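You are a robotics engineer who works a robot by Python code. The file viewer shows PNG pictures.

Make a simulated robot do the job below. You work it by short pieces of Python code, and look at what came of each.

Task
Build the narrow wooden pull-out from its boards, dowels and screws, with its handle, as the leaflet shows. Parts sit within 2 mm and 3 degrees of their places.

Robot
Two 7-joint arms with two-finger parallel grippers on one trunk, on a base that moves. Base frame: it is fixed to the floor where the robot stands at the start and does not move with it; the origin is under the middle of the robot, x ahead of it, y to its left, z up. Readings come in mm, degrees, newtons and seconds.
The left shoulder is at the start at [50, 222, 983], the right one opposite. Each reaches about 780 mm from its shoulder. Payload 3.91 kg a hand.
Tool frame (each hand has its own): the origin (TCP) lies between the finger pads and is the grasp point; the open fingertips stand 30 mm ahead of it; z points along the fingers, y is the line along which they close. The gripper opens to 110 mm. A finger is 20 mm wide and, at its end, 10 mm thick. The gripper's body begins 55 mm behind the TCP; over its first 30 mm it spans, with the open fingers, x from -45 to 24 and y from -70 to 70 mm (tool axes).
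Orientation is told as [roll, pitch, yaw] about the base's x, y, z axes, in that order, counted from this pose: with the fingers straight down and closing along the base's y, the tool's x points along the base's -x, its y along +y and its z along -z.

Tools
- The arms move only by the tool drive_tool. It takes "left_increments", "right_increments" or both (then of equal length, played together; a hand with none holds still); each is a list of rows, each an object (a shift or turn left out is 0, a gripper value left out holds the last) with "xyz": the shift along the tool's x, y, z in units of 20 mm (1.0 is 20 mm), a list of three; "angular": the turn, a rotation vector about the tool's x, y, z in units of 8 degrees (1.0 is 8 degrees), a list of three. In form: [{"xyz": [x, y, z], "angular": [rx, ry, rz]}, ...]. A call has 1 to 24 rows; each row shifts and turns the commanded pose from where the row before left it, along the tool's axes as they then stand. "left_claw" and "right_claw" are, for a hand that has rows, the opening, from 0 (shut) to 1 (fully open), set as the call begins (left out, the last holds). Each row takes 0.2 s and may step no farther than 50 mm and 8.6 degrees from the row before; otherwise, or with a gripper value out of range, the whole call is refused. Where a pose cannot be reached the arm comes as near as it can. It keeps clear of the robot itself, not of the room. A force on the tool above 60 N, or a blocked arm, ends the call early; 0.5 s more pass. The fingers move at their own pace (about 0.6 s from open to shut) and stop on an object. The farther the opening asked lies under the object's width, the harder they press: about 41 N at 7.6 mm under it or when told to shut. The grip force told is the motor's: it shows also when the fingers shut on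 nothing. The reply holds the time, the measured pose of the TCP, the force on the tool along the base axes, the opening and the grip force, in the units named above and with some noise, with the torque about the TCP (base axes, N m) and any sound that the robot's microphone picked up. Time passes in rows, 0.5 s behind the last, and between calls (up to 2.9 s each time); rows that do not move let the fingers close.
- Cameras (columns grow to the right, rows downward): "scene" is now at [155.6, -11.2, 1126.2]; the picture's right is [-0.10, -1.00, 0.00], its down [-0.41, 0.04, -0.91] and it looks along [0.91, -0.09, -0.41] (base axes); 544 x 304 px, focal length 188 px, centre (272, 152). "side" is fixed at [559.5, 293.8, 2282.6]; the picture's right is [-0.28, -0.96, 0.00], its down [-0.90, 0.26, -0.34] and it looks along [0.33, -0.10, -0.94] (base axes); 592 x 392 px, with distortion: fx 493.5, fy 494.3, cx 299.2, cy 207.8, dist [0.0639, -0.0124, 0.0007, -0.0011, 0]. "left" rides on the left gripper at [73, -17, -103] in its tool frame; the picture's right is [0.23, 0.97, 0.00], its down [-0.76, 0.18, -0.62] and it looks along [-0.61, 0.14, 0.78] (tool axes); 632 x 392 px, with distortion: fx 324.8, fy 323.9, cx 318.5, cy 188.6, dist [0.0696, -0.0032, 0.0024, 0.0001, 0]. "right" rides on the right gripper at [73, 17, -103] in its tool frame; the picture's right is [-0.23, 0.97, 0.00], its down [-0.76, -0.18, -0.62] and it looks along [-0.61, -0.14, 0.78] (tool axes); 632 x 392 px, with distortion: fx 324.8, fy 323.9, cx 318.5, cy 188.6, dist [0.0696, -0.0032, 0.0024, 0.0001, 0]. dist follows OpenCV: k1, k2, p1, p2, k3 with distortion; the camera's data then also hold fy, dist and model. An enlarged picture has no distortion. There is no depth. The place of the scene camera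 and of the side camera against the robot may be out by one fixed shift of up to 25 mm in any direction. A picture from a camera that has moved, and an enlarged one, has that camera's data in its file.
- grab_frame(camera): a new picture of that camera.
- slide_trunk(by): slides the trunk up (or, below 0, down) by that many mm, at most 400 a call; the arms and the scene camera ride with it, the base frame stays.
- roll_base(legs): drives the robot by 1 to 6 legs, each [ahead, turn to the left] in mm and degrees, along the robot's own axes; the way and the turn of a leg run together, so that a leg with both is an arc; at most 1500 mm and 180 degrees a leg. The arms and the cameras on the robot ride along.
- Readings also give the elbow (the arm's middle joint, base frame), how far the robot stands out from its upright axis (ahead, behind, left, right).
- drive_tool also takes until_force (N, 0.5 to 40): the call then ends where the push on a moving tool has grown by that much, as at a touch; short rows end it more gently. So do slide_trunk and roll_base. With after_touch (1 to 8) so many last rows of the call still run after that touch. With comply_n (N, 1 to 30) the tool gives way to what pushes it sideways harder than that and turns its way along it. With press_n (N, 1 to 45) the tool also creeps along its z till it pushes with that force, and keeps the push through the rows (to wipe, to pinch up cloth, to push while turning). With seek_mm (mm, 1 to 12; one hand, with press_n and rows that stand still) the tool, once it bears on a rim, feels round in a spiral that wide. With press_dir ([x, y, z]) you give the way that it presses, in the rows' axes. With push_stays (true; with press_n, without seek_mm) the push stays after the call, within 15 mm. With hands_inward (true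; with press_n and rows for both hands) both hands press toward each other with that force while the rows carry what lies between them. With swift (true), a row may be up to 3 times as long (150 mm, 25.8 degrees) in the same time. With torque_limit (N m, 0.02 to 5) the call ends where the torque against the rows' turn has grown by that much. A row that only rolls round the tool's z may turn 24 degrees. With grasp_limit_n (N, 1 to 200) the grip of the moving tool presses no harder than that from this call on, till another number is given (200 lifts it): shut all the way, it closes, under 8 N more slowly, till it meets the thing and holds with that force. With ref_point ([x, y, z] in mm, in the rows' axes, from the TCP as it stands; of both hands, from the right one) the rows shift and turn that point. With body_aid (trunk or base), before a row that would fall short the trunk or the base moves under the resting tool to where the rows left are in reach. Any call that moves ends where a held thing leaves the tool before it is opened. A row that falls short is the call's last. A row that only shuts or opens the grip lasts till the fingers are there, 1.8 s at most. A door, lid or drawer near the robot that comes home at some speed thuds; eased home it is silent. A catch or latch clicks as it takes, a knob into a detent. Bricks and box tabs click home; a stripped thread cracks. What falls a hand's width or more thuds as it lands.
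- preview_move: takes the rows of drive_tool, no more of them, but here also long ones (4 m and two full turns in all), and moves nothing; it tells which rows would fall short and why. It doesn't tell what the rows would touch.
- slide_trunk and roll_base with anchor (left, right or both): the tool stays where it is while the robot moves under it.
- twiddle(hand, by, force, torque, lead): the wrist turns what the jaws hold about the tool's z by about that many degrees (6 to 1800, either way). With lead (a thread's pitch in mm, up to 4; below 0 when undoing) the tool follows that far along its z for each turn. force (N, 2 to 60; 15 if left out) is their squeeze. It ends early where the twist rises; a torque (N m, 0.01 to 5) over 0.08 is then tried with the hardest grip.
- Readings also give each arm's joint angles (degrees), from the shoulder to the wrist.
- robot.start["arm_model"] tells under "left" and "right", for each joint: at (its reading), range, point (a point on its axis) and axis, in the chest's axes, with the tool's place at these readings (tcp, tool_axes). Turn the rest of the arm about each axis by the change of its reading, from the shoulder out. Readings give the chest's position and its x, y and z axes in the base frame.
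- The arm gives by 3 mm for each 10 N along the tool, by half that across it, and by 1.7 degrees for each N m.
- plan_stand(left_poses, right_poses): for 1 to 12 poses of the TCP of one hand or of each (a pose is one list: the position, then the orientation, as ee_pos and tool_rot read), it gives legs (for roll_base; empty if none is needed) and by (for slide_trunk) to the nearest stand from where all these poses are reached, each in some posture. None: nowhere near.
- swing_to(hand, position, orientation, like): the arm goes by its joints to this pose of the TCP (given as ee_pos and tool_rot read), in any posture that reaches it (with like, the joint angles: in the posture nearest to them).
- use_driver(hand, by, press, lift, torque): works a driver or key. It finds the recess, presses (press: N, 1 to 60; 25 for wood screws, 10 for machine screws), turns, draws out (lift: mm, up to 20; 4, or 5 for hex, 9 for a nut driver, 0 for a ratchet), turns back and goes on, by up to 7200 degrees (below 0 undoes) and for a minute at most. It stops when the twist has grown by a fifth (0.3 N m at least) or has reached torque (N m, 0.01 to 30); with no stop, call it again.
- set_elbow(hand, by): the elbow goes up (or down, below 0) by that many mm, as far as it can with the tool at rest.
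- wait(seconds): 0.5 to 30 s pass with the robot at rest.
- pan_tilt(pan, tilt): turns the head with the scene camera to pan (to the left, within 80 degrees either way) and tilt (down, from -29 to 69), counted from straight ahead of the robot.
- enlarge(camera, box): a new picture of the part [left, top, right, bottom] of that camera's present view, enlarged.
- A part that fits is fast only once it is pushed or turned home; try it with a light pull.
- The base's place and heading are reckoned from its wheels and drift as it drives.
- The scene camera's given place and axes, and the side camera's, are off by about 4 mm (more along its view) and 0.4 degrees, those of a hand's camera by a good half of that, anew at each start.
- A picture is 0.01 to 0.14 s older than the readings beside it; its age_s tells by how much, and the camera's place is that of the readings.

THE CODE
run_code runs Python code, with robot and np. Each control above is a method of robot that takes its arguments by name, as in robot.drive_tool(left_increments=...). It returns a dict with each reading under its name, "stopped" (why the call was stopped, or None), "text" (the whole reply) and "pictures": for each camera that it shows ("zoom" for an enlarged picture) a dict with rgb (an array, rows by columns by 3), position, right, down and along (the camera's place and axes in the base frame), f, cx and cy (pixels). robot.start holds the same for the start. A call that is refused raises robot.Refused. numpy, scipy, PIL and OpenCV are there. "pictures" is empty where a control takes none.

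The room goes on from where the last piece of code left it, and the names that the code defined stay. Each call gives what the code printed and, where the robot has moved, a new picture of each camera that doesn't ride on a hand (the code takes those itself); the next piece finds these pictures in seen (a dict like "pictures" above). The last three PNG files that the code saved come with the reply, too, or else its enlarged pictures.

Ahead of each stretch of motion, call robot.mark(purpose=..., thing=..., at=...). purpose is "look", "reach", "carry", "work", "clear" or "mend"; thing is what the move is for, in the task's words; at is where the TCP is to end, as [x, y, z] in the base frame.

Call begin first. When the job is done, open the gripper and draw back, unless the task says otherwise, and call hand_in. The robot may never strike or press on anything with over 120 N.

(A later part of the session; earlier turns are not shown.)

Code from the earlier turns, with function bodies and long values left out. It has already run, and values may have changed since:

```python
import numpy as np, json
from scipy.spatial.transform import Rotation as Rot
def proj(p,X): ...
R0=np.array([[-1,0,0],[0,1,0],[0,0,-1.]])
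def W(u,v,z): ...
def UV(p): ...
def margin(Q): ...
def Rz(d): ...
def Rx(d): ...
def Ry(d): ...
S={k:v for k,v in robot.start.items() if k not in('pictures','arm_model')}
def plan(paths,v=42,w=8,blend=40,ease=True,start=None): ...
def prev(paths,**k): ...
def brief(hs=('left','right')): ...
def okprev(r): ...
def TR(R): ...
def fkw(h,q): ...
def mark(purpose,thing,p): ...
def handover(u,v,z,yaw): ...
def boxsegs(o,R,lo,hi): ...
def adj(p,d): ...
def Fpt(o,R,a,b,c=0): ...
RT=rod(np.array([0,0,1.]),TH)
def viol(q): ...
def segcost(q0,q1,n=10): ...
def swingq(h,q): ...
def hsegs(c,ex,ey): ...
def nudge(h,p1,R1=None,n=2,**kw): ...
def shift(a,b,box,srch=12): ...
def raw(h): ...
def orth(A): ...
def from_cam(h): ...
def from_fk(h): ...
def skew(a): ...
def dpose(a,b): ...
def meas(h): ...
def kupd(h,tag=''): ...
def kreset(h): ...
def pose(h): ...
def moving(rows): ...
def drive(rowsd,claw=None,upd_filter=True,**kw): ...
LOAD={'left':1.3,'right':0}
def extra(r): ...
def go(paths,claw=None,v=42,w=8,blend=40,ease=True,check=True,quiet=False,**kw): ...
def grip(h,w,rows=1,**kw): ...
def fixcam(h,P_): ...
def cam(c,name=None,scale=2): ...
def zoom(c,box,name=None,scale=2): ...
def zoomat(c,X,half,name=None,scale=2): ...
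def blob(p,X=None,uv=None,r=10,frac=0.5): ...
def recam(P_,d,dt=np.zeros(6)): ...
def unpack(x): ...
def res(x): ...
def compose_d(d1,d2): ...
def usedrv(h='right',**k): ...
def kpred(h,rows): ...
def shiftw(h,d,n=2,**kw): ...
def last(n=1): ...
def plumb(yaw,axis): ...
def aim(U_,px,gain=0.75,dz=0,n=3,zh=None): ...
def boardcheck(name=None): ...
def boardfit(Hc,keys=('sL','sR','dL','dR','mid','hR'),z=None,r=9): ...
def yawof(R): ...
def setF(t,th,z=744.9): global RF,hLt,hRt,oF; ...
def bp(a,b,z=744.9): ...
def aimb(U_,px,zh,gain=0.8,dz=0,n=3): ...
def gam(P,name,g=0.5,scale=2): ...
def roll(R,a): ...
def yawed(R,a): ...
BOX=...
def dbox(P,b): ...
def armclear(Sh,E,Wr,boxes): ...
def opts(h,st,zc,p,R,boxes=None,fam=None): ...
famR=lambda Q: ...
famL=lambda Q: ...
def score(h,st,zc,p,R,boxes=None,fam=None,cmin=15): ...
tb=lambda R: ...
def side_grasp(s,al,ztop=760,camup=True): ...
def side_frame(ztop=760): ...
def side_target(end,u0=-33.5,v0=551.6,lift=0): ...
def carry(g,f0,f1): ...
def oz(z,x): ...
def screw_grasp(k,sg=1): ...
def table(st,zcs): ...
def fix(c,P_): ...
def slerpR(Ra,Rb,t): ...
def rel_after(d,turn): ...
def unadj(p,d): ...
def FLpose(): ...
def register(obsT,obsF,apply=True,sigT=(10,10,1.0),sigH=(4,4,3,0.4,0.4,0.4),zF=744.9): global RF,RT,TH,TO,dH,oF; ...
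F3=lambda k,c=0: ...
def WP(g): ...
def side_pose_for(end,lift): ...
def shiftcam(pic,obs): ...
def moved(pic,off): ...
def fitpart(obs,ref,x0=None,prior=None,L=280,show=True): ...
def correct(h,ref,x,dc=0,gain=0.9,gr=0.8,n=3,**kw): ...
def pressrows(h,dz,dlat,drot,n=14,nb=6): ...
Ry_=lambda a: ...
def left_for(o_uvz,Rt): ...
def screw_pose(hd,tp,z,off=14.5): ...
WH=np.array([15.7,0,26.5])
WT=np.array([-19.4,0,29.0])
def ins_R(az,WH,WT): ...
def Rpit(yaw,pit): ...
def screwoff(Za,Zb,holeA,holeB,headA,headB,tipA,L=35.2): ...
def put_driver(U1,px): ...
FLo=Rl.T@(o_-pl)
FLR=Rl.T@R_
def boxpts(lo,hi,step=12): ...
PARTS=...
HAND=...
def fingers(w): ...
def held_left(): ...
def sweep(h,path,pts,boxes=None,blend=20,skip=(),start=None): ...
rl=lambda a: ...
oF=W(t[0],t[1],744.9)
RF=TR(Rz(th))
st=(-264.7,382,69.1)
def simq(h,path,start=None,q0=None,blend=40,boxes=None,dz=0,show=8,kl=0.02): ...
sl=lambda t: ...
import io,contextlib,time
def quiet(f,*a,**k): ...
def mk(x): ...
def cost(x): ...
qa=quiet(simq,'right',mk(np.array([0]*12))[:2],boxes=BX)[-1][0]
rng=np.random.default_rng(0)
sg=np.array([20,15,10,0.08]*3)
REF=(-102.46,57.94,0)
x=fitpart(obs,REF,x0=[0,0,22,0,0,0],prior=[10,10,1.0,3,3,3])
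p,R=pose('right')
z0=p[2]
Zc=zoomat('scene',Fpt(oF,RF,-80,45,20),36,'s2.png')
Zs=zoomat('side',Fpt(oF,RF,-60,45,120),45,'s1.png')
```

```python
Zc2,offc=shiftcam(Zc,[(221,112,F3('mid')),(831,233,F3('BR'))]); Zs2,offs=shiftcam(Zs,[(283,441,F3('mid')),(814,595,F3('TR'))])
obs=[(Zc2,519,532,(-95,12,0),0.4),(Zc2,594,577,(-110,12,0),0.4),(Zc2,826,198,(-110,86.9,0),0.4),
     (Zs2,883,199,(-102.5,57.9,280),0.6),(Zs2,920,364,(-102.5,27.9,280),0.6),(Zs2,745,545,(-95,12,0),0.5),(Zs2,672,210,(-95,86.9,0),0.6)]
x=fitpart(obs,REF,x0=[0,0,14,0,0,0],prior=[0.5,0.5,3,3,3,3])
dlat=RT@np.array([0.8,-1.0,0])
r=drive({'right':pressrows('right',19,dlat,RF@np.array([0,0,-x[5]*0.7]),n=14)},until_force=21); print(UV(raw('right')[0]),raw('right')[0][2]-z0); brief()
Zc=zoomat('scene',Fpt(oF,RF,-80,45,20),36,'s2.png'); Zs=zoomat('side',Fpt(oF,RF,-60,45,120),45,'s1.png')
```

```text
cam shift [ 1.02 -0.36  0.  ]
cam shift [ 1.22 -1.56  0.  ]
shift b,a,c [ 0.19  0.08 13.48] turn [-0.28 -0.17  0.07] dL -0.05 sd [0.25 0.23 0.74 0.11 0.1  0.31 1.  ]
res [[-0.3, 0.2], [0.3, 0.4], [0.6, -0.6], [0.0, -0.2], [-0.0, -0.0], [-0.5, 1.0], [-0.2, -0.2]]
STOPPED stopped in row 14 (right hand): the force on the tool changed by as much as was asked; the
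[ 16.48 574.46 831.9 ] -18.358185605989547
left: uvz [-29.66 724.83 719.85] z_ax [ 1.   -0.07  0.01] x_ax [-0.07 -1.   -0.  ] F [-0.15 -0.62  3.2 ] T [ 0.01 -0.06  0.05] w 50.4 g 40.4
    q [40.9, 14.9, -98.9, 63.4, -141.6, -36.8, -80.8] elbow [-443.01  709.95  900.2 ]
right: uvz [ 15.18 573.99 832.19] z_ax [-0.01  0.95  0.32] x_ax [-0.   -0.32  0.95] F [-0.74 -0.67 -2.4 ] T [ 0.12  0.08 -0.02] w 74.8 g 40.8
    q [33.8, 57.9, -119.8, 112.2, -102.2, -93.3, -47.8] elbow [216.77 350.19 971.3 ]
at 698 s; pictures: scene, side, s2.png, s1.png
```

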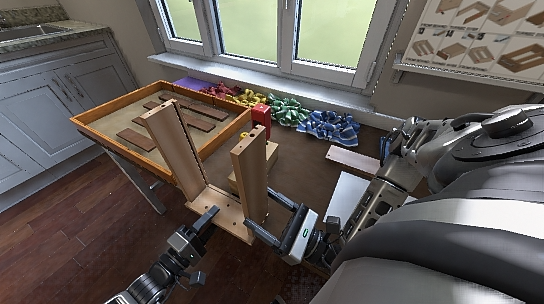

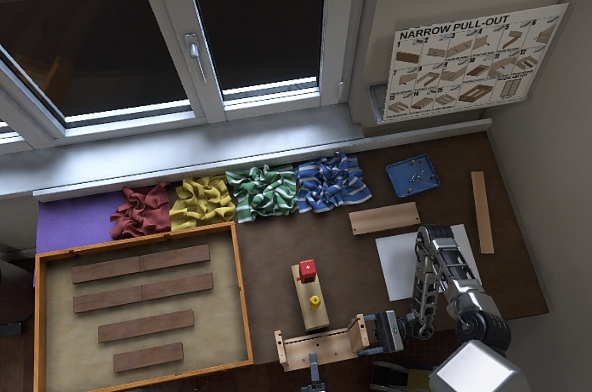

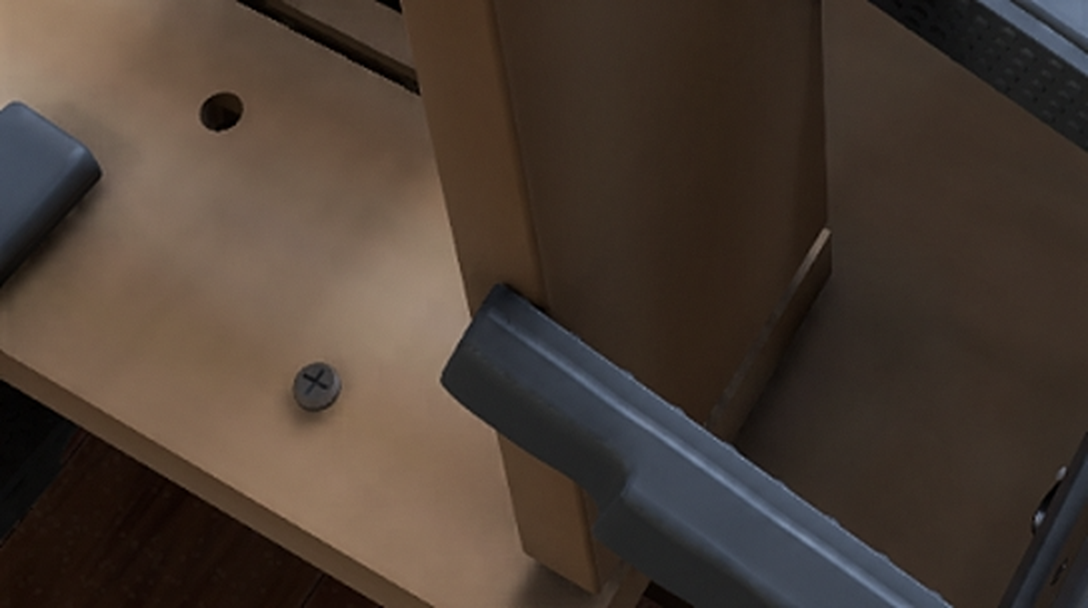

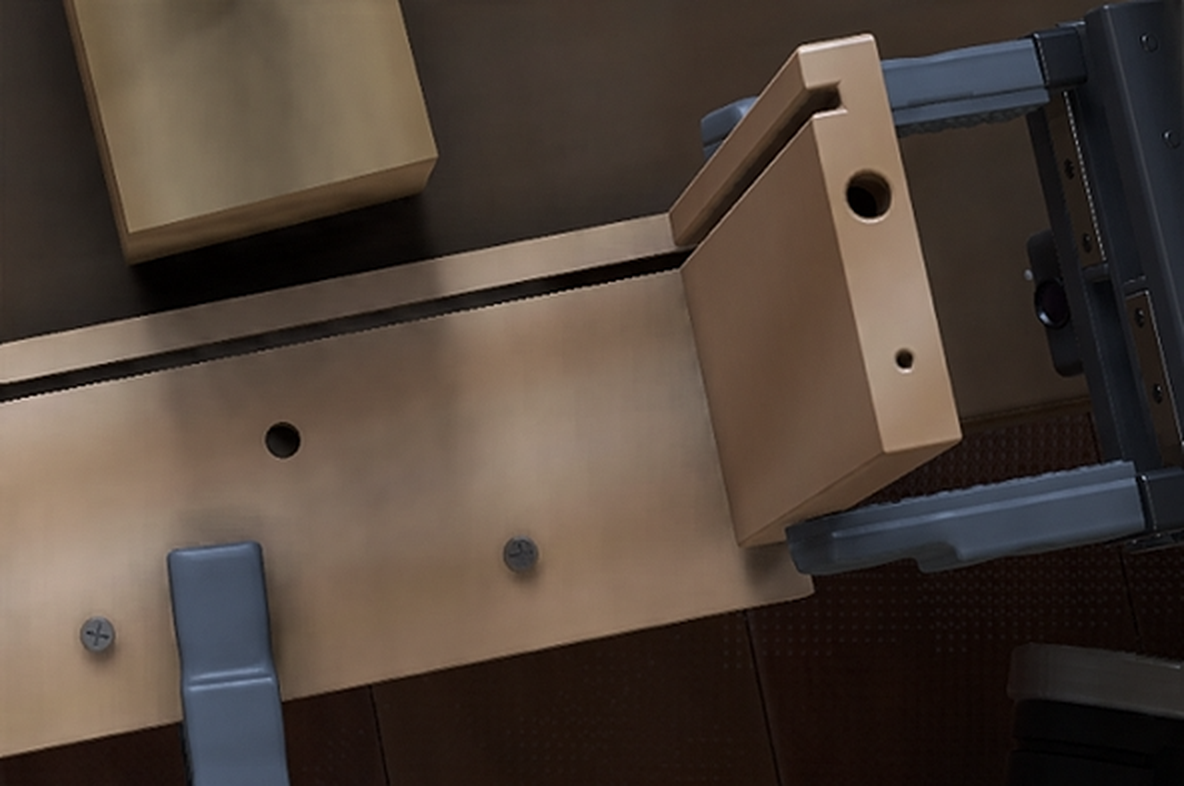

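```python
BX=dict(BOX); BX.pop('side2',None); BX['sideL']=([-25,795,745],[53,814,1025]); BX['sideR']=([-24,592,745],[53,609,1031]); BX['front']=([-36,592,730],[52,813,745])
top=Fpt(oF,RF,-102.5,57.0,285)
p,R=pose('right'); Rtop=Rpit(150,0); sl=lambda t:slerpR(R,Rtop,t)
HP0=np.r_[HAND['right'] if isinstance(HAND,dict) else HAND,fingers(90)]
def mk(x): return [(p+RT@np.array([0,-32,22]),R),(W(*x[0:3]),sl(x[3])),(W(*x[4:7]),sl(x[7])),(W(*x[8:11]),sl(x[11])),(top+[0,0,55],Rtop),(top+[0,0,38],Rtop)]
BX3={k:BX[k] for k in ('block','yellow','red','table','sideR','front')}
def cost(x):
    P2=mk(x); o=quiet(simq,'right',P2[1:],start=P2[0],q0=qa,boxes=BX,show=1); Q=np.array([a[0] for a in o])
    m=min(min(a[3] for a in o),(-Q[:,5]).min()-25); ca=min(a[2] for a in o)
    c=min(v[0] for v in quiet(sweep,'right',P2[1:-1],HP0[::2],BX3,blend=40,start=P2[0]).values())
    Lp=sum(np.linalg.norm(P2[i+1][0]-P2[i][0]) for i in range(len(P2)-1))
    return -min(m,10)-0.7*min(c,18)-0.5*min(ca,14)+Lp/100,m,c,ca
qa=quiet(simq,'right',mk(np.zeros(12))[:1],boxes=BX)[-1][0]
x=np.array([170,550,830,0.3,200,590,900,0.9,130,590,1070,1.0]); t0=time.time(); best=cost(x); print(best)
while time.time()-t0<45:
    y=x+rng.normal(size=12)*sg*(rng.random(12)<0.4); y[[3,7,11]]=np.clip(y[[3,7,11]],0,1); c=cost(y)
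    if c[0]<best[0]: x,best=y,c
print(x.round(2),best)
path3=mk(x); o2=simq('right',path3,boxes=BX,show=14); sweep('right',path3[1:-1],HP0,BX,blend=40,start=path3[0]); print(prev({'right':path3})['text'][:600])
```

```text
(np.float64(-11.461171034781517), np.float64(-2.609327071849421), np.float64(20.5), np.float64(16.60453170199378))
[ 185.84  555.45  833.01    0.28  175.57  600.13  881.3     1.     90.65  592.54 1019.31    1.  ] (np.float64(-14.703026676464393), np.float64(0.23629821417156904), np.float64(19.3), np.float64(16.628881201098807))
  [ 15. 567. 837.] [  33.   59. -120.  114. -103.  -93.  -48.] E [218. 343. 978.] clear -2 margin 22
  [ 61. 546. 849.] [  30.   69. -118.  120.  -99.  -94.  -40.] E [ 230.  308. 1011.] clear 26 margin 21
  [124. 551. 841.] [  31.   76. -112.  122.  -86.  -88.  -27.] E [ 238.  287. 1044.] clear 47 margin 22
  [182. 557. 835.] [  33.   84. -106.  126.  -68.  -77.  -17.] E [ 240.  268. 1079.] clear 81 margin 18
  [184. 563. 842.] [  35.   87. -101.  135.  -47.  -72.  -21.] E [ 240.  262. 1094.] clear 125 margin 9
  [182. 570. 849.] [ 40.  89. -93. 141. -21. -71. -27.] E [ 241.  262. 1102.] clear 101 margin 3
  [181. 577. 856.] [ 46.  88. -85. 143.   8. -72. -33.] E [ 243.  267. 1104.] clear 68 margin 1
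  [179. 585. 865.] [ 53.  86. -77. 139.  38. -76. -38.] E [ 247.  282. 1101.] clear 39 margin 5
  [178. 591. 872.] [ 58.  82. -72. 131.  60. -80. -40.] E [ 250.  299. 1096.] clear 40 margin 13
  [175. 598. 881.] [ 61.  78. -69. 122.  77. -86. -40.] E [ 252.  317. 1091.] clear 70 margin 22
  [143. 597. 935.] [ 67.  76. -64. 125.  87. -96. -33.] E [ 254.  332. 1096.] clear 82 margin 19
  [105. 594. 996.] [  76.   71.  -60.  129.   97. -106.  -23.] E [ 255.  361. 1104.] clear 115 margin 9
  [  64.  596. 1045.] [  85.   62.  -58.  129.  106. -113.  -11.] E [ 251.  408. 1119.] clear 144 margin 2
  [  22.  600. 1068.] [  91.   53.  -60.  129.  111. -113.   -0.] E [ 238.  452. 1137.] clear 149 margin 2
min clear -2 min margin 0
{'table': (np.float64(22.5), 0.0), 'block': (np.float64(53.1), 0.67), 'yellow': (np.float64(31.4), 0.79), 'red': (np.float64(19.3), 0.7), 'sideR': (np.float64(2.1), 0.09)}
every row is in reach
at 701 s; pictures: scene, side
```

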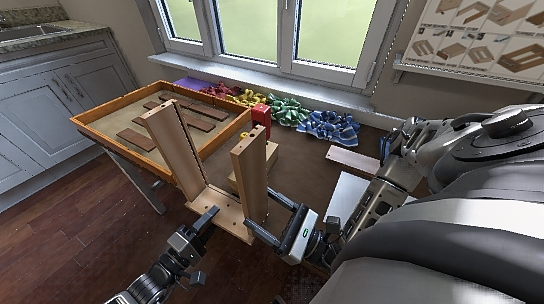

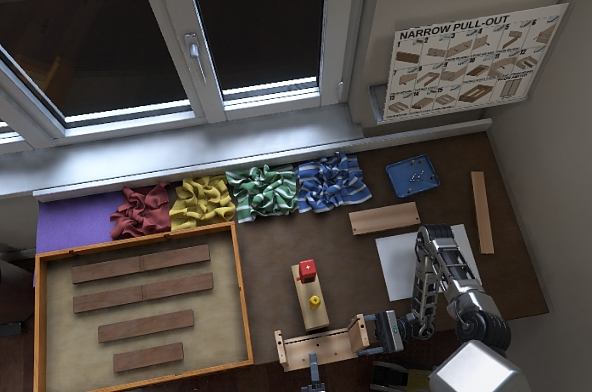

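```python
Rtop=TR(Ry(7)@Rz(150)@R0); print(RT.T@Rtop[:,2])
ptop=top-30*Rtop[:,2]+[0,0,1.3]
path3=[(p+RT@np.array([0,-50,25]),R),(W(215,535,835),sl(0.25)),(W(225,570,870),sl(0.95)),(W(120,590,1030),Rtop),(ptop+[0,0,35],Rtop),(ptop+[0,0,8],Rtop)]
o2=simq('right',path3,boxes=BX,show=14,blend=25); sweep('right',path3[:2],HP0,BX,blend=25); sweep('right',path3[2:-1],np.r_[HP0[:len(HAND['right'] if isinstance(HAND,dict) else HAND)],fingers(0)],BX,blend=25,start=path3[1]); print(prev({'right':path3},blend=25)['text'][:600])
```

```text
[-0.12 -0.   -0.99]
  [ 15. 567. 836.] [  33.   59. -120.  113. -103.  -93.  -48.] E [218. 343. 977.] clear -3 margin 22
  [ 50. 526. 853.] [  29.   69. -119.  119. -105.  -95.  -42.] E [ 230.  302. 1012.] clear 24 margin 20
  [129. 530. 845.] [  29.   79. -114.  120.  -93.  -89.  -24.] E [ 238.  277. 1055.] clear 43 margin 24
  [201. 534. 837.] [  31.   87. -108.  119.  -81.  -78.  -10.] E [ 239.  257. 1092.] clear 65 margin 25
  [216. 540. 840.] [  33.   94. -102.  128.  -62.  -66.  -10.] E [ 235.  243. 1120.] clear 111 margin 16
  [218. 547. 847.] [ 36.  98. -93. 137. -31. -56. -19.] E [ 230.  233. 1141.] clear 144 margin 7
  [220. 553. 853.] [ 40. 100. -82. 139.   6. -53. -32.] E [ 229.  230. 1149.] clear 116 margin 5
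  [222. 559. 859.] [ 43.  98. -71. 135.  41. -57. -46.] E [ 232.  237. 1143.] clear 98 margin 9
  [223. 565. 865.] [ 47.  93. -65. 126.  68. -66. -54.] E [ 239.  254. 1127.] clear 106 margin 18
  [212. 572. 890.] [ 52.  87. -59. 117.  86. -81. -54.] E [ 246.  278. 1110.] clear 122 margin 27
  [173. 580. 949.] [ 59.  83. -53. 122.  93. -94. -45.] E [ 250.  295. 1106.] clear 125 margin 21
  [ 134.  587. 1009.] [  68.   75.  -49.  123.  102. -106.  -33.] E [ 254.  333. 1101.] clear 148 margin 9
  [  75.  595. 1062.] [  79.   63.  -49.  125.  111. -114.  -15.] E [ 252.  397. 1108.] clear 162 margin 1
  [  26.  600. 1069.] [  84.   55.  -52.  127.  113. -112.   -4.] E [ 243.  438. 1118.] clear 149 margin 3
min clear -3 min margin 0
{'table': (np.float64(2.5), 0.0), 'sideR': (np.float64(6.1), 0.02)}
{'table': (np.float64(59.4), 0.0), 'red': (np.float64(44.3), 0.62), 'sideR': (np.float64(5.2), 0.91)}
every row is in reach
at 703 s; pictures: scene, side
```

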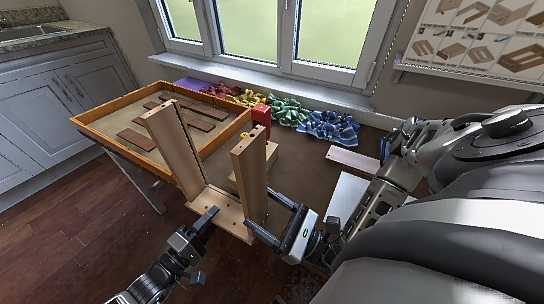

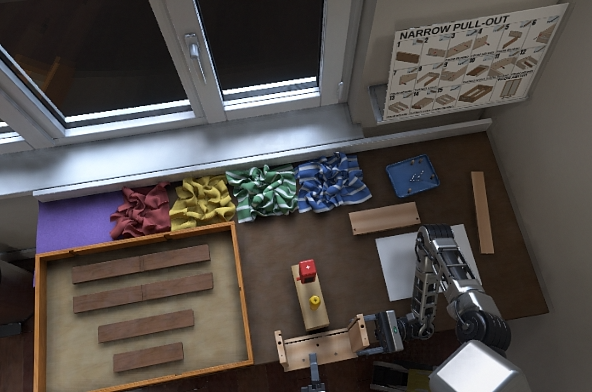

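```python
def gosplit(h,path,claws,v=42,w=8,blend=40,lead=0,marks=None,**kw):
    "one flowing path; claws: [(fraction at which it is set, opening)]"
    r=prev({h:path},v=v,w=w,blend=blend)
    if not okprev(r): print('PREVIEW:',r['text']); raise RuntimeError('preview')
    rows=[{}]*lead+plan({h:path},v,w,blend)[h]; n=len(rows)
    cuts=sorted(set([int(round(f*n)) for f,c in claws]+[0,n])); cl={int(round(f*n)):c for f,c in claws}
    for j,(a,b) in enumerate(zip(cuts[:-1],cuts[1:])):
        if marks and j<len(marks) and marks[j]: mark(*marks[j])
        m=int(np.ceil((b-a)/24)); cc=np.linspace(a,b,m+1).round().astype(int)
        for a2,b2 in zip(cc[:-1],cc[1:]):
            r=drive({h:rows[a2:b2]},{h:cl[a]} if a2==a and a in cl else None,**kw)
            if r['stopped']: brief([h]); return r
    brief([h]); return r
path3=[(p+RT@np.array([0,-50,28]),R),(W(215,535,838),sl(0.25)),(W(225,570,875),sl(0.95)),(W(135,590,1060),Rtop),(ptop+[0,0,32],Rtop),(ptop+[0,0,8],Rtop)]
LOAD['right']=0
r=gosplit('right',path3,[(0,92),(0.45,0)],lead=2,blend=25,marks=[('clear','second side',path3[0][0]),('reach','second side',ptop)])
Zt=zoomat('scene',top,45,'s2.png'); Hc=cam('right','h.png')
pp,RR=pose('right'); print(proj(Hc,top)*2)
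```

```text
right: uvz [  28.55  599.71 1069.03] z_ax [-0.12 -0.   -0.99] x_ax [ 0.86 -0.5  -0.1 ] F [-0.98  0.82 -0.7 ] T [-0.01 -0.    0.01] w 0.0 g 31.9
    q [95.3, 59.5, -65.6, 127.3, 115.2, -105.4, -6.8] elbow [ 247.71  419.14 1147.7 ]
[629.67 256.81]
at 712 s; pictures: scene, side, s2.png, h.png
```

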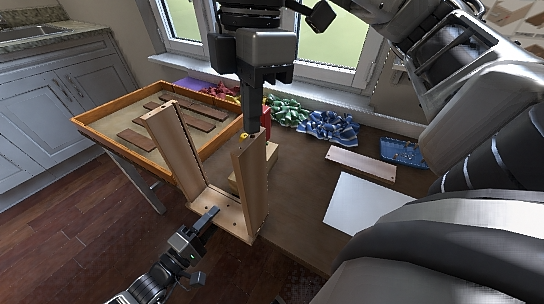

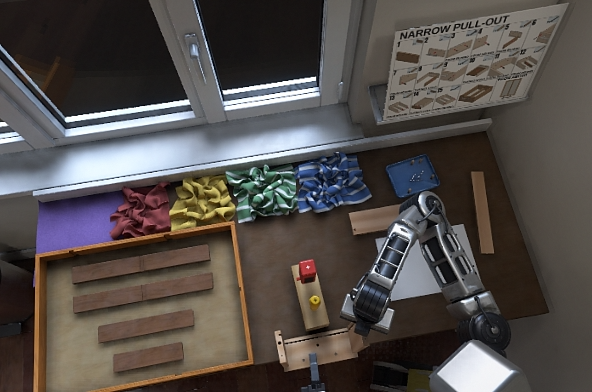

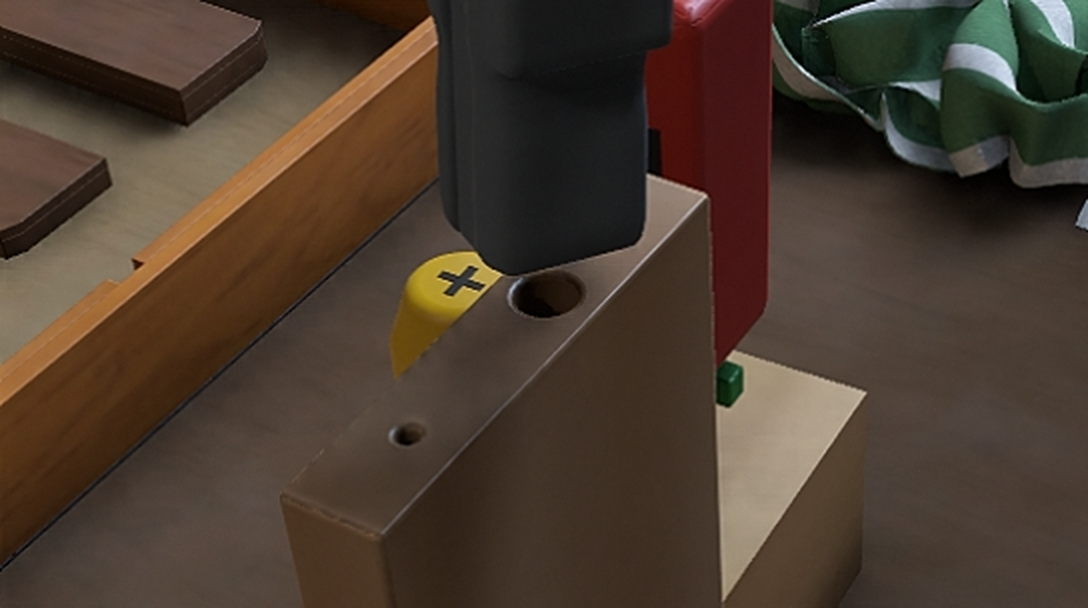

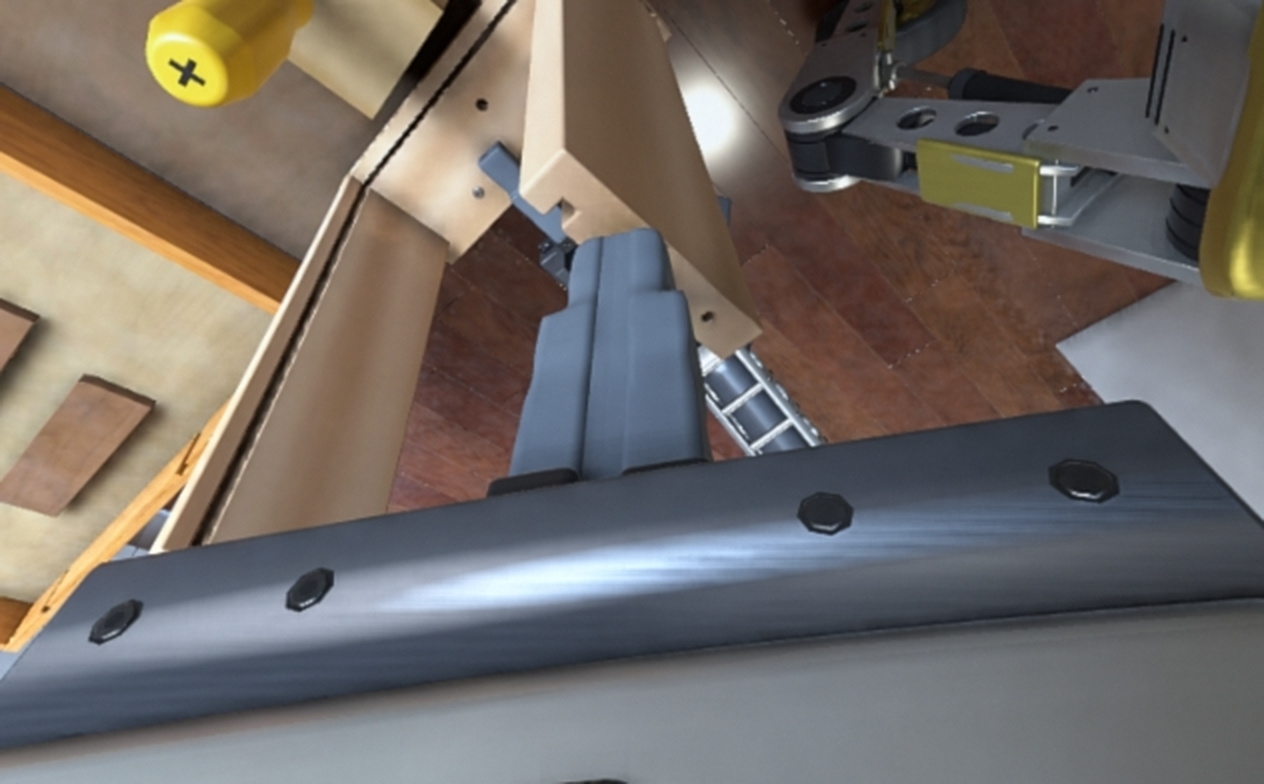

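```python
mark('work','second side',ptop+RT@np.array([-10,-2,-5]))
r=drive({'right':pressrows('right',13,RT@np.array([-12,-2,0]),[0,0,0],n=8,nb=3)},until_force=4); zt=raw('right')[0][2]; print('touch',UV(raw('right')[0]))
r=drive({'right':pressrows('right',17,[0,0,0],[0,0,0],n=8)+[{},{}]}); print(raw('right')[0][2]-zt,RT.T@np.array(S['right_mean force'])); brief()
Zc=zoomat('scene',Fpt(oF,RF,-100,45,10),24,'s2.png')
```

```text
STOPPED stopped in row 7 (right hand): the force on the tool changed by as much as was asked; the 
touch [  15.46  598.06 1061.3 ]
-3.099999999999909 [-0.12 -1.65 36.59]
left: uvz [-29.66 724.83 719.85] z_ax [ 1.   -0.07  0.01] x_ax [-0.07 -1.   -0.  ] F [ 2.24  1.91 -1.5 ] T [-0.02  0.03 -0.01] w 50.4 g 41.1
    q [41.1, 14.4, -99.5, 62.4, -141.2, -37.3, -80.6] elbow [-438.95  707.3   900.7 ]
right: uvz [  16.25  598.1  1043.57] z_ax [-0.12 -0.   -0.99] x_ax [ 0.86 -0.5  -0.1 ] F [ 0.14 -1.59 36.3 ] T [-0.06 -0.23  0.03] w 0.0 g 32.1
    q [93.9, 58.0, -66.0, 129.8, 113.2, -103.3, -3.8] elbow [ 244.58  429.4  1146.1 ]
at 716 s; pictures: scene, side, s2.png
```

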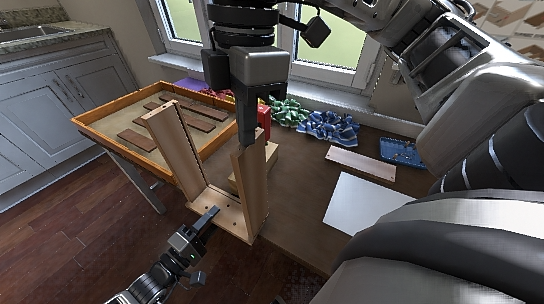

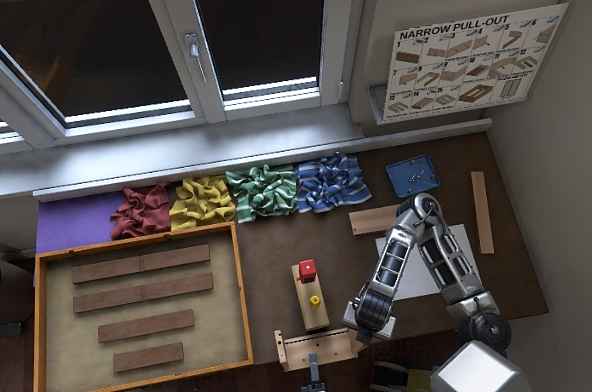

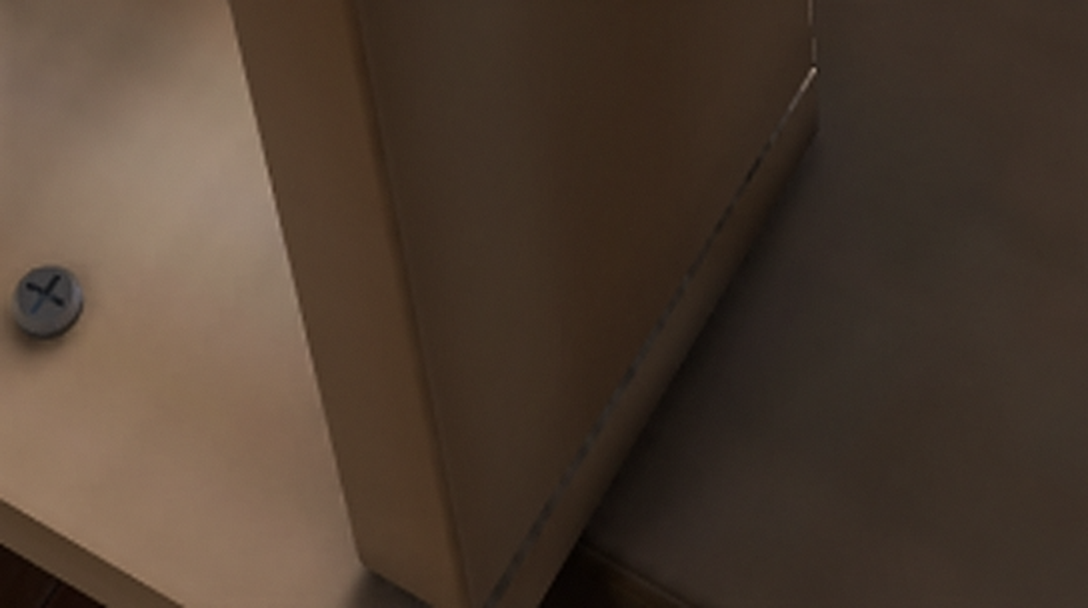

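```python
r=drive({'right':pressrows('right',6.8,[0,0,0],[0,0,0],n=4)+[{},{}]}); print(raw('right')[0][2]-zt,RT.T@np.array(S['right_mean force'])); brief()
Zc=zoomat('scene',Fpt(oF,RF,-100,45,10),24,'s2.png')
```

```text
-6.5 [ 0.86 -1.97 45.52]
left: uvz [-29.66 724.83 719.85] z_ax [ 1.   -0.07  0.01] x_ax [-0.07 -1.   -0.  ] F [ 2.67  2.65 -2.4 ] T [-0.04 -0.01  0.02] w 50.4 g 41.2
    q [41.1, 14.4, -99.5, 62.4, -141.2, -37.2, -80.6] elbow [-438.95  707.3   900.7 ]
right: uvz [  16.25  598.1  1036.77] z_ax [-0.12 -0.   -0.99] x_ax [ 0.86 -0.5  -0.1 ] F [ 1.64 -1.46 45.4 ] T [-0.11 -0.28  0.01] w 0.0 g 31.4
    q [93.5, 58.2, -66.0, 130.0, 112.8, -103.1, -4.0] elbow [ 248.99  430.6  1143.4 ]
at 720 s; pictures: scene, side, s2.png
```

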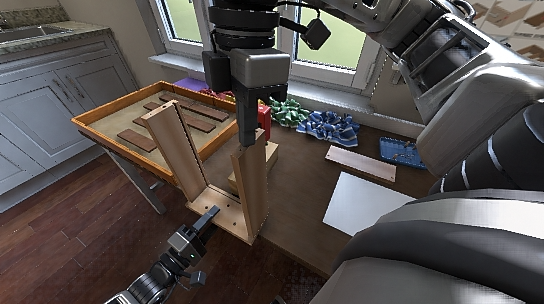

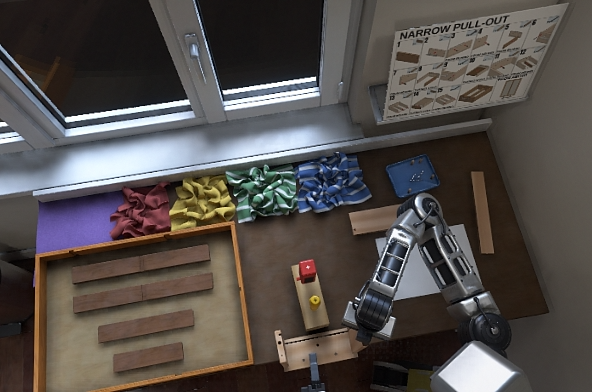

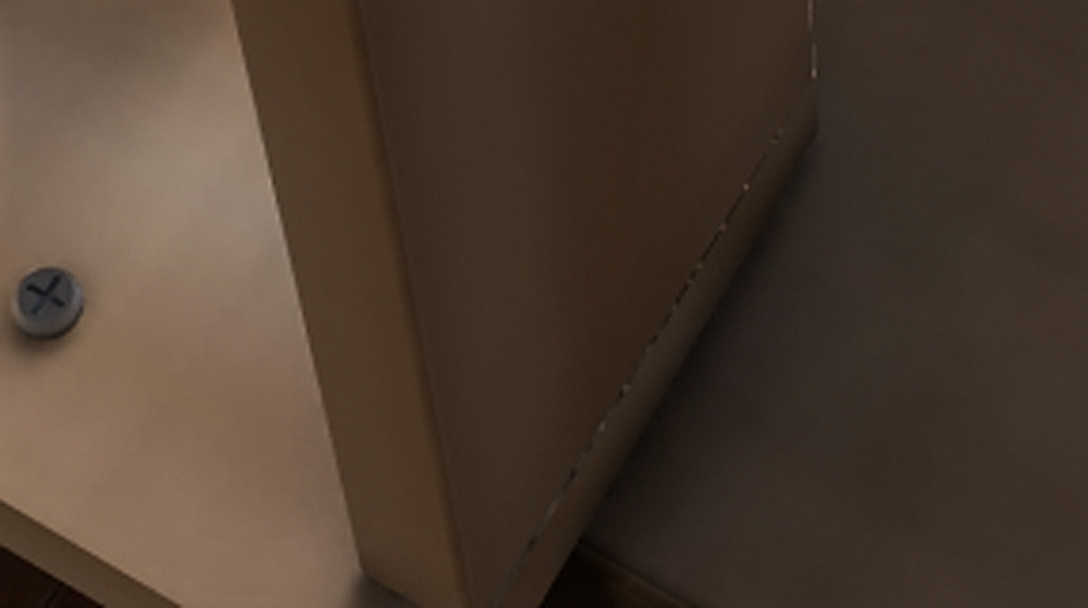

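```python
BOX.pop('side2',None)
PARTS['sideR']=PARTS['sideL']*np.array([1,-1,1]); print(PARTS['sideL'].min(0),PARTS['sideL'].max(0),PARTS['bar'].min(0),PARTS['bar'].max(0))
HANDP=HAND['right'] if isinstance(HAND,dict) else HAND
p,R=pose('right'); p=p+[0,0,18]
s3h,s3t=W(490.5,270.9,737),W(514,246,735)
Gs=screw_pose(s3h.copy(),s3t.copy(),763.3,16); preS=(Gs[0]+[0,0,45],Gs[1])
sl=lambda t:slerpR(R,Gs[1],t)
print('rot',np.degrees(Rot.from_matrix(Gs[1]@R.T).as_rotvec()))
pathR=[(p+[0,0,30],R),(W(200,520,1040),Rpit(90,0)),(W(400,360,920),Rpit(10,0)),(Gs[0]+[0,0,70],Gs[1]),preS]
o1=simq('right',pathR,start=(p,R),boxes=BX,show=8); sweep('right',pathR,np.r_[HANDP,fingers(12)],BX,blend=40,start=(p,R))
O2=np.array([3,540,1009.9]); R2=Rx(180)
hole=W(*(O2+R2@np.array([27.9,-102.46,-15])))
BP2={k:BOX[k] for k in BOX}; BP2['front']=([3,430,1010],[90,650,1025]); BP2['bar']=([18,478,1025],[30,602,1061]); BP2['sL']=([15,430,730],[90,445,1010]); BP2['sR']=([15,635,730],[90,650,1010]); BP2['lhand']=([-200,495,965],[40,610,1105])
for az in (0,10,18):
    Ri=ins_R(az,WH,WT); pi=hole-Ri@WT
    pathC=[(Gs[0]+[0,0,80],Gs[1]),(W(400,400,950),Rpit(-46,-45)),(W(200,600,1080),ins_R(30,WH,WT)),(pi+[0,0,30],Ri),(pi+[0,0,-8],Ri)]
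    print(az,RT.T@Rpit(-46,-45)[:,2]); o2=simq('right',pathC,start=Gs,q0=o1[-1][0],boxes=BP2,show=8); sweep('right',pathC[1:],np.r_[HANDP,fingers(4)],BP2,blend=40,start=pathC[0])
```

```text
[12. 95.  0.] [ 86.9 110.  280. ] [ 15.  -68.  -51.5] [ 27.  68. -15.]
rot [  9.84  -2.25 163.32]
  [  16.  598. 1063.] [  94.   58.  -66.  129.  115. -104.   -4.] E [ 246.  426. 1147.] clear 155 margin 11
  [ 100.  562. 1064.] [  96.   76.  -67.  129.  113. -108.    5.] E [ 255.  334. 1143.] clear 185 margin 7
  [ 185.  526. 1043.] [  93.   91.  -69.  125.  105. -109.   11.] E [ 242.  260. 1133.] clear 189 margin 6
  [ 263.  470. 1002.] [  86.  105.  -73.  118.   97. -101.   18.] E [ 210.  192. 1135.] clear 152 margin 14
  [333. 414. 960.] [ 81. 112. -79. 107.  94. -91.  27.] E [ 189.  163. 1144.] clear 123 margin 24
  [405. 355. 915.] [ 77. 112. -87.  89.  95. -81.  38.] E [ 191.  166. 1147.] clear 126 margin 34
  [455. 305. 873.] [ 75. 107. -95.  70. 101. -73.  51.] E [ 205.  185. 1141.] clear 77 margin 40
  [501. 259. 808.] [  71.   92. -118.   39.  130.  -64.   52.] E [ 237.  248. 1115.] clear 31 margin 29
min clear 31 min margin 6
{'table': (np.float64(48.3), 0.99), 'shelf': (np.float64(22.0), 0.99), 'backwall': (np.float64(58.4), 0.98), 'sideR': (np.float64(0.0), 0.0)}
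0 [ 0.49 -0.51 -0.71]
  [501. 259. 771.] [  62.   84. -129.   31.  153.  -59.   45.] E [ 245.  278. 1093.] clear 32 margin 11
  [467. 307. 880.] [ 71. 107. -91.  79.  84. -72.  90.] E [ 205.  186. 1148.] clear 65 margin 40
  [398. 401. 950.] [  65.  100.  -75.  107.   57. -102.  121.] E [ 225.  220. 1144.] clear 65 margin 13
  [344. 456. 987.] [  73.  100.  -67.  102.   88. -103.  113.] E [ 225.  219. 1142.] clear 65 margin 12
  [ 292.  508. 1020.] [ 76.  99. -66.  93. 119. -98. 107.] E [ 227.  223. 1140.] clear 65 margin 17
  [ 241.  559. 1053.] [ 75.  97. -73.  90. 151. -89.  98.] E [ 230.  230. 1136.] clear 65 margin 13
  [ 163.  611. 1079.] [ 73.  89. -79.  95. 176. -83.  85.] E [ 244.  268. 1122.] clear 65 margin -12
  [  58.  642. 1038.] [ 68.  71. -77.  97. 169. -84.  84.] E [ 254.  356. 1087.] clear 50 margin -5
min clear 31 min margin -12
{'shelf': (np.float64(27.1), 0.0), 'red': (np.float64(52.7), 0.99), 'front': (np.float64(1.2), 0.99), 'bar': (np.float64(27.8), 0.96), 'sR': (np.float64(16.2), 0.99), 'lhand': (np.float64(16.4), 0.97)}
10 [ 0.49 -0.51 -0.71]
  [501. 259. 771.] [  62.   84. -129.   31.  153.  -59.   45.] E [ 245.  278. 1093.] clear 32 margin 11
  [467. 307. 880.] [ 71. 107. -91.  79.  84. -71.  90.] E [ 205.  186. 1148.] clear 65 margin 40
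  [399. 400. 950.] [  65.  100.  -75.  107.   57. -102.  121.] E [ 225.  220. 1144.] clear 65 margin 13
  [344. 456. 986.] [  73.  100.  -67.  102.   88. -103.  113.] E [ 225.  219. 1142.] clear 65 margin 12
  [ 293.  507. 1020.] [ 76.  99. -66.  93. 119. -99. 107.] E [ 227.  223. 1140.] clear 65 margin 16
  [ 241.  559. 1053.] [ 75.  97. -72.  90. 151. -89.  98.] E [ 230.  230. 1136.] clear 65 margin 13
  [ 163.  610. 1079.] [ 72.  91. -79.  97. 177. -80.  84.] E [ 242.  259. 1125.] clear 65 margin -13
  [  58.  638. 1038.] [ 68.  78. -78. 105. 171. -74.  82.] E [ 253.  320. 1098.] clear 59 margin -7
min clear 31 min margin -13
{'shelf': (np.float64(27.1), 0.0), 'red': (np.float64(56.6), 0.99), 'front': (np.float64(1.2), 0.99), 'bar': (np.float64(24.5), 0.99), 'sR': (np.float64(16.2), 0.99), 'lhand': (np.float64(12.6), 0.99)}
18 [ 0.49 -0.51 -0.71]
  [501. 259. 771.] [  62.   84. -129.   31.  153.  -59.   45.] E [ 245.  278. 1093.] clear 32 margin 11
  [467. 307. 880.] [ 71. 107. -91.  79.  84. -71.  90.] E [ 205.  186. 1148.] clear 65 margin 40
  [399. 400. 950.] [  65.  100.  -75.  107.   57. -102.  121.] E [ 225.  220. 1144.] clear 65 margin 13
  [344. 456. 986.] [  73.  100.  -67.  102.   88. -103.  113.] E [ 225.  219. 1142.] clear 65 margin 12
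  [ 293.  507. 1020.] [ 76.  99. -66.  93. 119. -99. 107.] E [ 227.  223. 1140.] clear 65 margin 16
  [ 241.  559. 1053.] [ 75.  97. -72.  90. 151. -89.  98.] E [ 230.  230. 1136.] clear 65 margin 13
  [ 163.  609. 1079.] [ 72.  93. -79.  98. 177. -78.  84.] E [ 239.  252. 1127.] clear 65 margin -13
  [  57.  634. 1038.] [ 67.  84. -80. 111. 174. -65.  80.] E [ 250.  293. 1109.] clear 63 margin -10
min clear 31 min margin -13
{'shelf': (np.float64(27.0), 0.0), 'front': (np.float64(1.2), 0.99), 'bar': (np.float64(21.4), 0.98), 'sR': (np.float64(16.2), 0.99), 'lhand': (np.float64(10.1), 0.99)}
at 720 s; pictures: none, as the robot has not moved
```

```python
for az in (-15,0,15):
    Ri=ins_R(az,WH,WT); pi=hole-Ri@WT+[0,0,5]
    Q,E,c=opts('right',st,1122,UV(pi),RT.T@Ri,BP2,None); print(az)
    for q,e,cc in list(zip(Q,E,c))[::3]:
        if cc>5: print('  ',q.round(),e.round(),round(cc),round(margin(q)))
for az in (10,):
    Ri=ins_R(az,WH,WT); pi=hole-Ri@WT
    pathC=[(Gs[0]+[0,0,80],Gs[1]),(W(400,400,930),Rpit(-30,40)),(W(200,600,1070),ins_R(15,WH,WT)),(pi+[0,0,30],Ri),(pi+[0,0,-8],Ri)]
    o2=simq('right',pathC,start=Gs,q0=o1[-1][0],boxes=BP2,show=10,kl=0.05)
```

```text
-15
   [  60.   57.  -58.   87.  161. -101.   94.] [ 242.  411. 1045.] 15 3
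   [ 65.  59. -65.  87. -17. 100. -88.] [ 246.  410. 1057.] 21 15
   [ 81.  60. -88.  87.  -9.  98. -97.] [ 251.  412. 1096.] 38 17
   [  97.   59. -110.   87.   -2.   98. -105.] [ 251.  419. 1135.] 51 17
   [ 110.   55. -130.   87.    5.   98. -114.] [ 243.  430. 1172.] 57 17
   [ 119.   49. -146.   87.   13.   99. -122.] [ 230.  446. 1205.] 58 1
   [ -55.  141.   18.   87. -158. -103.   47.] [ 204.  473. 1241.] 54 6
   [ -64.  129.   39.   87.   10.   99. -119.] [ 235.  441. 1194.] 59 2
   [ -57.  136.   25.   87.   18.  101. -127.] [ 218.  459. 1224.] 56 9
   [ -54.  143.   14.   87.   24.  104. -135.] [ 197.  481. 1249.] 53 4
0
   [ 30.  50. -15.  98. 145. -95. 113.] [212. 375. 963.] 7 19
   [ 35.  59. -27.  98. 152. -90. 105.] [ 232.  362. 1000.] 21 12
   [ 47.  66. -45.  98. 160. -87.  96.] [ 247.  355. 1040.] 36 4
   [ 31.  53. -18.  98. -33.  94. -70.] [219. 370. 975.] 11 21
   [ 38.  61. -32.  98. -25.  89. -78.] [ 238.  359. 1013.] 26 26
   [ 52.  68. -53.  98. -17.  86. -87.] [ 251.  354. 1054.] 40 29
   [ 76.  71. -84.  98.  -9.  84. -96.] [ 258.  356. 1097.] 53 31
   [ 103.   70. -116.   98.   -0.   83. -105.] [ 258.  364. 1139.] 59 31
   [ 120.   64. -141.   98.    9.   84. -114.] [ 252.  378. 1180.] 62 6
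   [ -49.  126.   19.   98. -160.  -87.   54.] [ 234.  405. 1228.] 63 4
   [ -45.  135.    8.   98. -152.  -90.   46.] [ 214.  430. 1257.] 63 12
   [ -45.  144.   -0.   98. -145.  -95.   38.] [ 190.  458. 1279.] 63 3
   [ -60.  116.   39.   98.    9.   84. -114.] [ 252.  378. 1180.] 62 6
   [ -51.  124.   23.   98.   17.   86. -123.] [ 239.  397. 1217.] 63 15
   [ -46.  132.   12.   98.   25.   89. -132.] [ 221.  421. 1248.] 63 15
   [ -45.  141.    3.   98.   33.   94. -140.] [ 198.  449. 1273.] 63 6
15
   [ 15.  43.   7. 109. 133. -89. 123.] [179. 345. 918.] 19 26
   [ 14.  53.   0. 109. 140. -82. 116.] [204. 323. 952.] 31 24
   [ 15.  62.  -8. 109. 148. -76. 108.] [225. 308. 991.] 43 16
   [ 21.  72. -20. 109. 158. -72.  99.] [ 242.  299. 1035.] 54 6
   [ 16.  37.  11. 109. -52.  94. -52.] [160. 363. 900.] 11 21
   [ 14.  46.   5. 109. -45.  86. -59.] [188. 337. 929.] 23 29
   [ 14.  56.  -2. 109. -37.  80. -66.] [212. 317. 964.] 35 35
   [ 16.  65. -11. 109. -29.  75. -75.] [ 231.  304. 1005.] 47 35
   [ 25.  75. -27. 109. -19.  71. -85.] [ 246.  298. 1050.] 56 35
   [ 60.  81. -68. 109.  -9.  68. -95.] [ 254.  300. 1097.] 60 35
   [ 119.   79. -134.  109.    2.   68. -106.] [ 255.  309. 1144.] 63 13
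   [ -36.  115.   10.  109. -160.  -71.   57.] [ 244.  340. 1215.] 63 4
   [ -34.  125.    1.  109. -151.  -75.   48.] [ 229.  367. 1252.] 63 13
   [ -35.  134.   -5.  109. -142.  -80.   39.] [ 208.  398. 1281.] 63 13
   [ -36.  144.  -11.  109. -135.  -87.   32.] [ 183.  432. 1302.] 63 3
   [ -44.  106.   25.  109.    9.   68. -113.] [ 253.  319. 1174.] 63 22
   [ -36.  115.   10.  109.   20.   71. -123.] [ 244.  340. 1215.] 63 30
   [ -34.  125.    1.  109.   29.   75. -132.] [ 229.  367. 1252.] 63 22
   [ -35.  134.   -5.  109.   38.   80. -141.] [ 208.  398. 1281.] 63 13
   [ -36.  144.  -11.  109.   45.   87. -148.] [ 183.  432. 1302.] 63 3
  [501. 259. 771.] [  61.   84. -128.   31.  153.  -59.   45.] E [ 245.  278. 1093.] clear 32 margin 11
  [492. 272. 847.] [  72.   97. -104.   44.  118.  -73.   56.] E [ 230.  228. 1126.] clear 30 margin 42
  [447. 334. 890.] [ 74.  97. -94.  47. 122. -90.  53.] E [ 230.  230. 1128.] clear 27 margin 25
  [405. 392. 925.] [  74.   94.  -90.   49.  131. -102.   54.] E [ 236.  242. 1126.] clear 27 margin 13
  [356. 444. 961.] [  74.   94.  -86.   58.  140. -107.   63.] E [ 236.  244. 1127.] clear 45 margin 8
  [ 300.  500. 1000.] [  73.   92.  -82.   68.  153. -107.   73.] E [ 239.  252. 1126.] clear 65 margin 8
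  [ 250.  550. 1035.] [  72.   89.  -79.   75.  164. -104.   80.] E [ 245.  269. 1121.] clear 65 margin 0
  [ 194.  598. 1067.] [ 69.  84. -75.  83. 173. -97.  84.] E [ 250.  291. 1113.] clear 64 margin -9
  [ 111.  624. 1074.] [ 66.  82. -71.  98. 173. -83.  87.] E [ 251.  300. 1108.] clear 62 margin -9
  [  58.  638. 1038.] [ 59.  78. -69. 105. 169. -74.  84.] E [ 252.  319. 1090.] clear 59 margin -5
min clear 26 min margin -10
at 720 s; pictures: none, as the robot has not moved
```

```python
for az in (5,12,18):
    Ri=ins_R(az,WH,WT); pi=hole-Ri@WT
    pathC=[(Gs[0]+[0,0,80],Gs[1]),(W(380,420,950),Rpit(-40,35)),(W(170,600,1075),ins_R(25,WH,WT)),(pi+[0,0,30],Ri),(pi+[0,0,-8],Ri)]
    print(az,prev({'right':pathR+[Gs]+pathC})['text'][:300])
print(RT.T@Rpit(-40,35)[:,2], RT.T@Rpit(-40,-35)[:,2])
pl,Rl=pose('left'); print(UV(FLpose()[0]), FLo, FLR)
P2L=left_for(O2,R2); print(UV(P2L[0]),RT.T@P2L[1])
for a in (0,45,90,135,180):
    X=(PARTS['sideL'][-1]@FLR.T+FLo)@rl(a).T; print(a,RT.T@X)
```

```text
5 right hand would fall short: row 19, 20, 21 (row 19: joint 3, 5 at its end (1 is at the shoulder); short by 63.0 mm and 9.0 degrees; another posture of the arm reaches the last pose; with body_aid the robot looks for a place from which the rows are in reach)
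12 right hand would fall short: row 19, 20, 21 (row 19: joint 3, 5 at its end (1 is at the shoulder); short by 56.0 mm and 6.0 degrees; another posture of the arm reaches the last pose; with body_aid the robot looks for a place from which the rows are in reach)
18 right hand would fall short: row 19, 20, 21 (row 19: joint 3, 5 at its end (1 is at the shoulder); short by 46.0 mm and 5.0 degrees; another posture of the arm reaches the last pose; with body_aid the robot looks for a place from which the rows are in reach)
[-0.44  0.37 -0.82] [ 0.44 -0.37 -0.82]
[-33.52 701.86 745.91] [ 23.17 -26.1   -2.07] [[-0.07 -1.   -0.  ]
 [-0.    0.   -1.  ]
 [ 1.   -0.07 -0.  ]]
[   6.67  517.   1035.97] [[-0.07 -0.    1.  ]
 [ 1.   -0.    0.07]
 [ 0.    1.    0.  ]]
0 [ 83.23  87.   306.07]
45 [ 83.23 277.95 154.91]
90 [ 83.23 306.07 -87.  ]
135 [  83.23  154.91 -277.95]
180 [  83.23  -87.   -306.07]
at 722 s; pictures: scene, side
```

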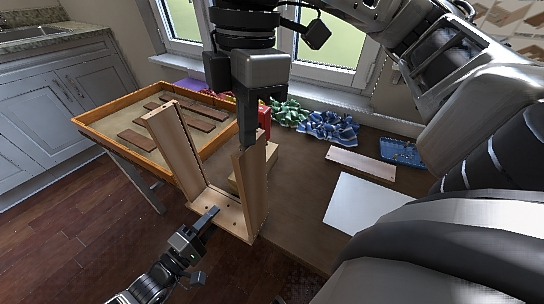

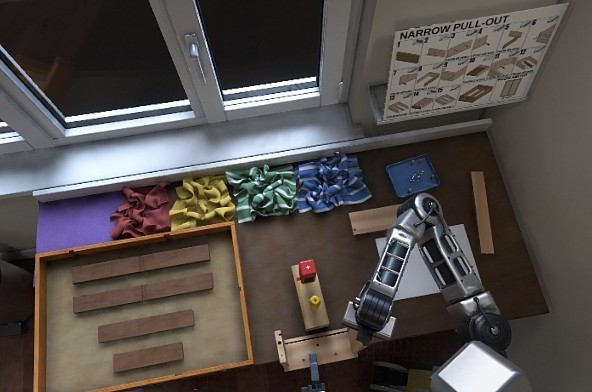

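```python
for az in (8,16):
  Ri=ins_R(az,WH,WT); pi=hole-Ri@WT
  for mid in ((W(230,600,1000),Rpit(-20,0)),(W(200,610,1040),Rpit(-20,20)),(W(200,590,1000),Rpit(-30,20))):
    pathC=[(Gs[0]+[0,0,80],Gs[1]),mid,(W(100,625,1080),slerpR(mid[1],Ri,0.7)),(pi+[0,0,25],Ri),(pi+[0,0,-8],Ri)]
    print(az,UV(mid[0]).round(),prev({'right':[pathR[0],pathR[1],pathR[2],Gs]+pathC})['text'][:150])
o2=simq('right',pathC,start=Gs,q0=o1[-1][0],boxes=BP2,show=10,kl=0.05)
```

```text
8 [ 230.  600. 1000.] every row is in reach
8 [ 200.  610. 1040.] every row is in reach
8 [ 200.  590. 1000.] every row is in reach
16 [ 230.  600. 1000.] every row is in reach
16 [ 200.  610. 1040.] every row is in reach
16 [ 200.  590. 1000.] every row is in reach
  [501. 259. 771.] [  61.   84. -128.   31.  153.  -59.   45.] E [ 245.  278. 1093.] clear 32 margin 11
  [485. 277. 850.] [  71.  101. -101.   53.  112.  -70.   63.] E [ 222.  213. 1133.] clear 44 margin 45
  [425. 343. 883.] [ 69. 108. -89.  77. 106. -75.  77.] E [ 204.  185. 1151.] clear 65 margin 39
  [370. 404. 912.] [ 68. 109. -81.  91. 106. -79.  89.] E [ 200.  181. 1158.] clear 65 margin 36
  [309. 470. 943.] [ 67. 106. -73. 102. 108. -82. 101.] E [ 209.  194. 1156.] clear 65 margin 33
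  [254. 531. 972.] [ 67.  99. -65. 108. 110. -86. 112.] E [ 227.  224. 1144.] clear 65 margin 29
  [ 191.  592. 1008.] [ 69.  88. -58. 110. 115. -88. 122.] E [ 245.  272. 1126.] clear 65 margin 27
  [ 143.  610. 1045.] [ 67.  88. -57. 108. 135. -82. 115.] E [ 246.  274. 1124.] clear 65 margin 29
  [  93.  626. 1077.] [ 62.  86. -57. 109. 157. -73. 104.] E [ 248.  282. 1117.] clear 65 margin 7
  [  57.  635. 1038.] [ 50.  82. -60. 109. 170. -68.  83.] E [ 249.  297. 1093.] clear 61 margin -6
min clear 31 min margin -7
at 726 s; pictures: scene, side
```

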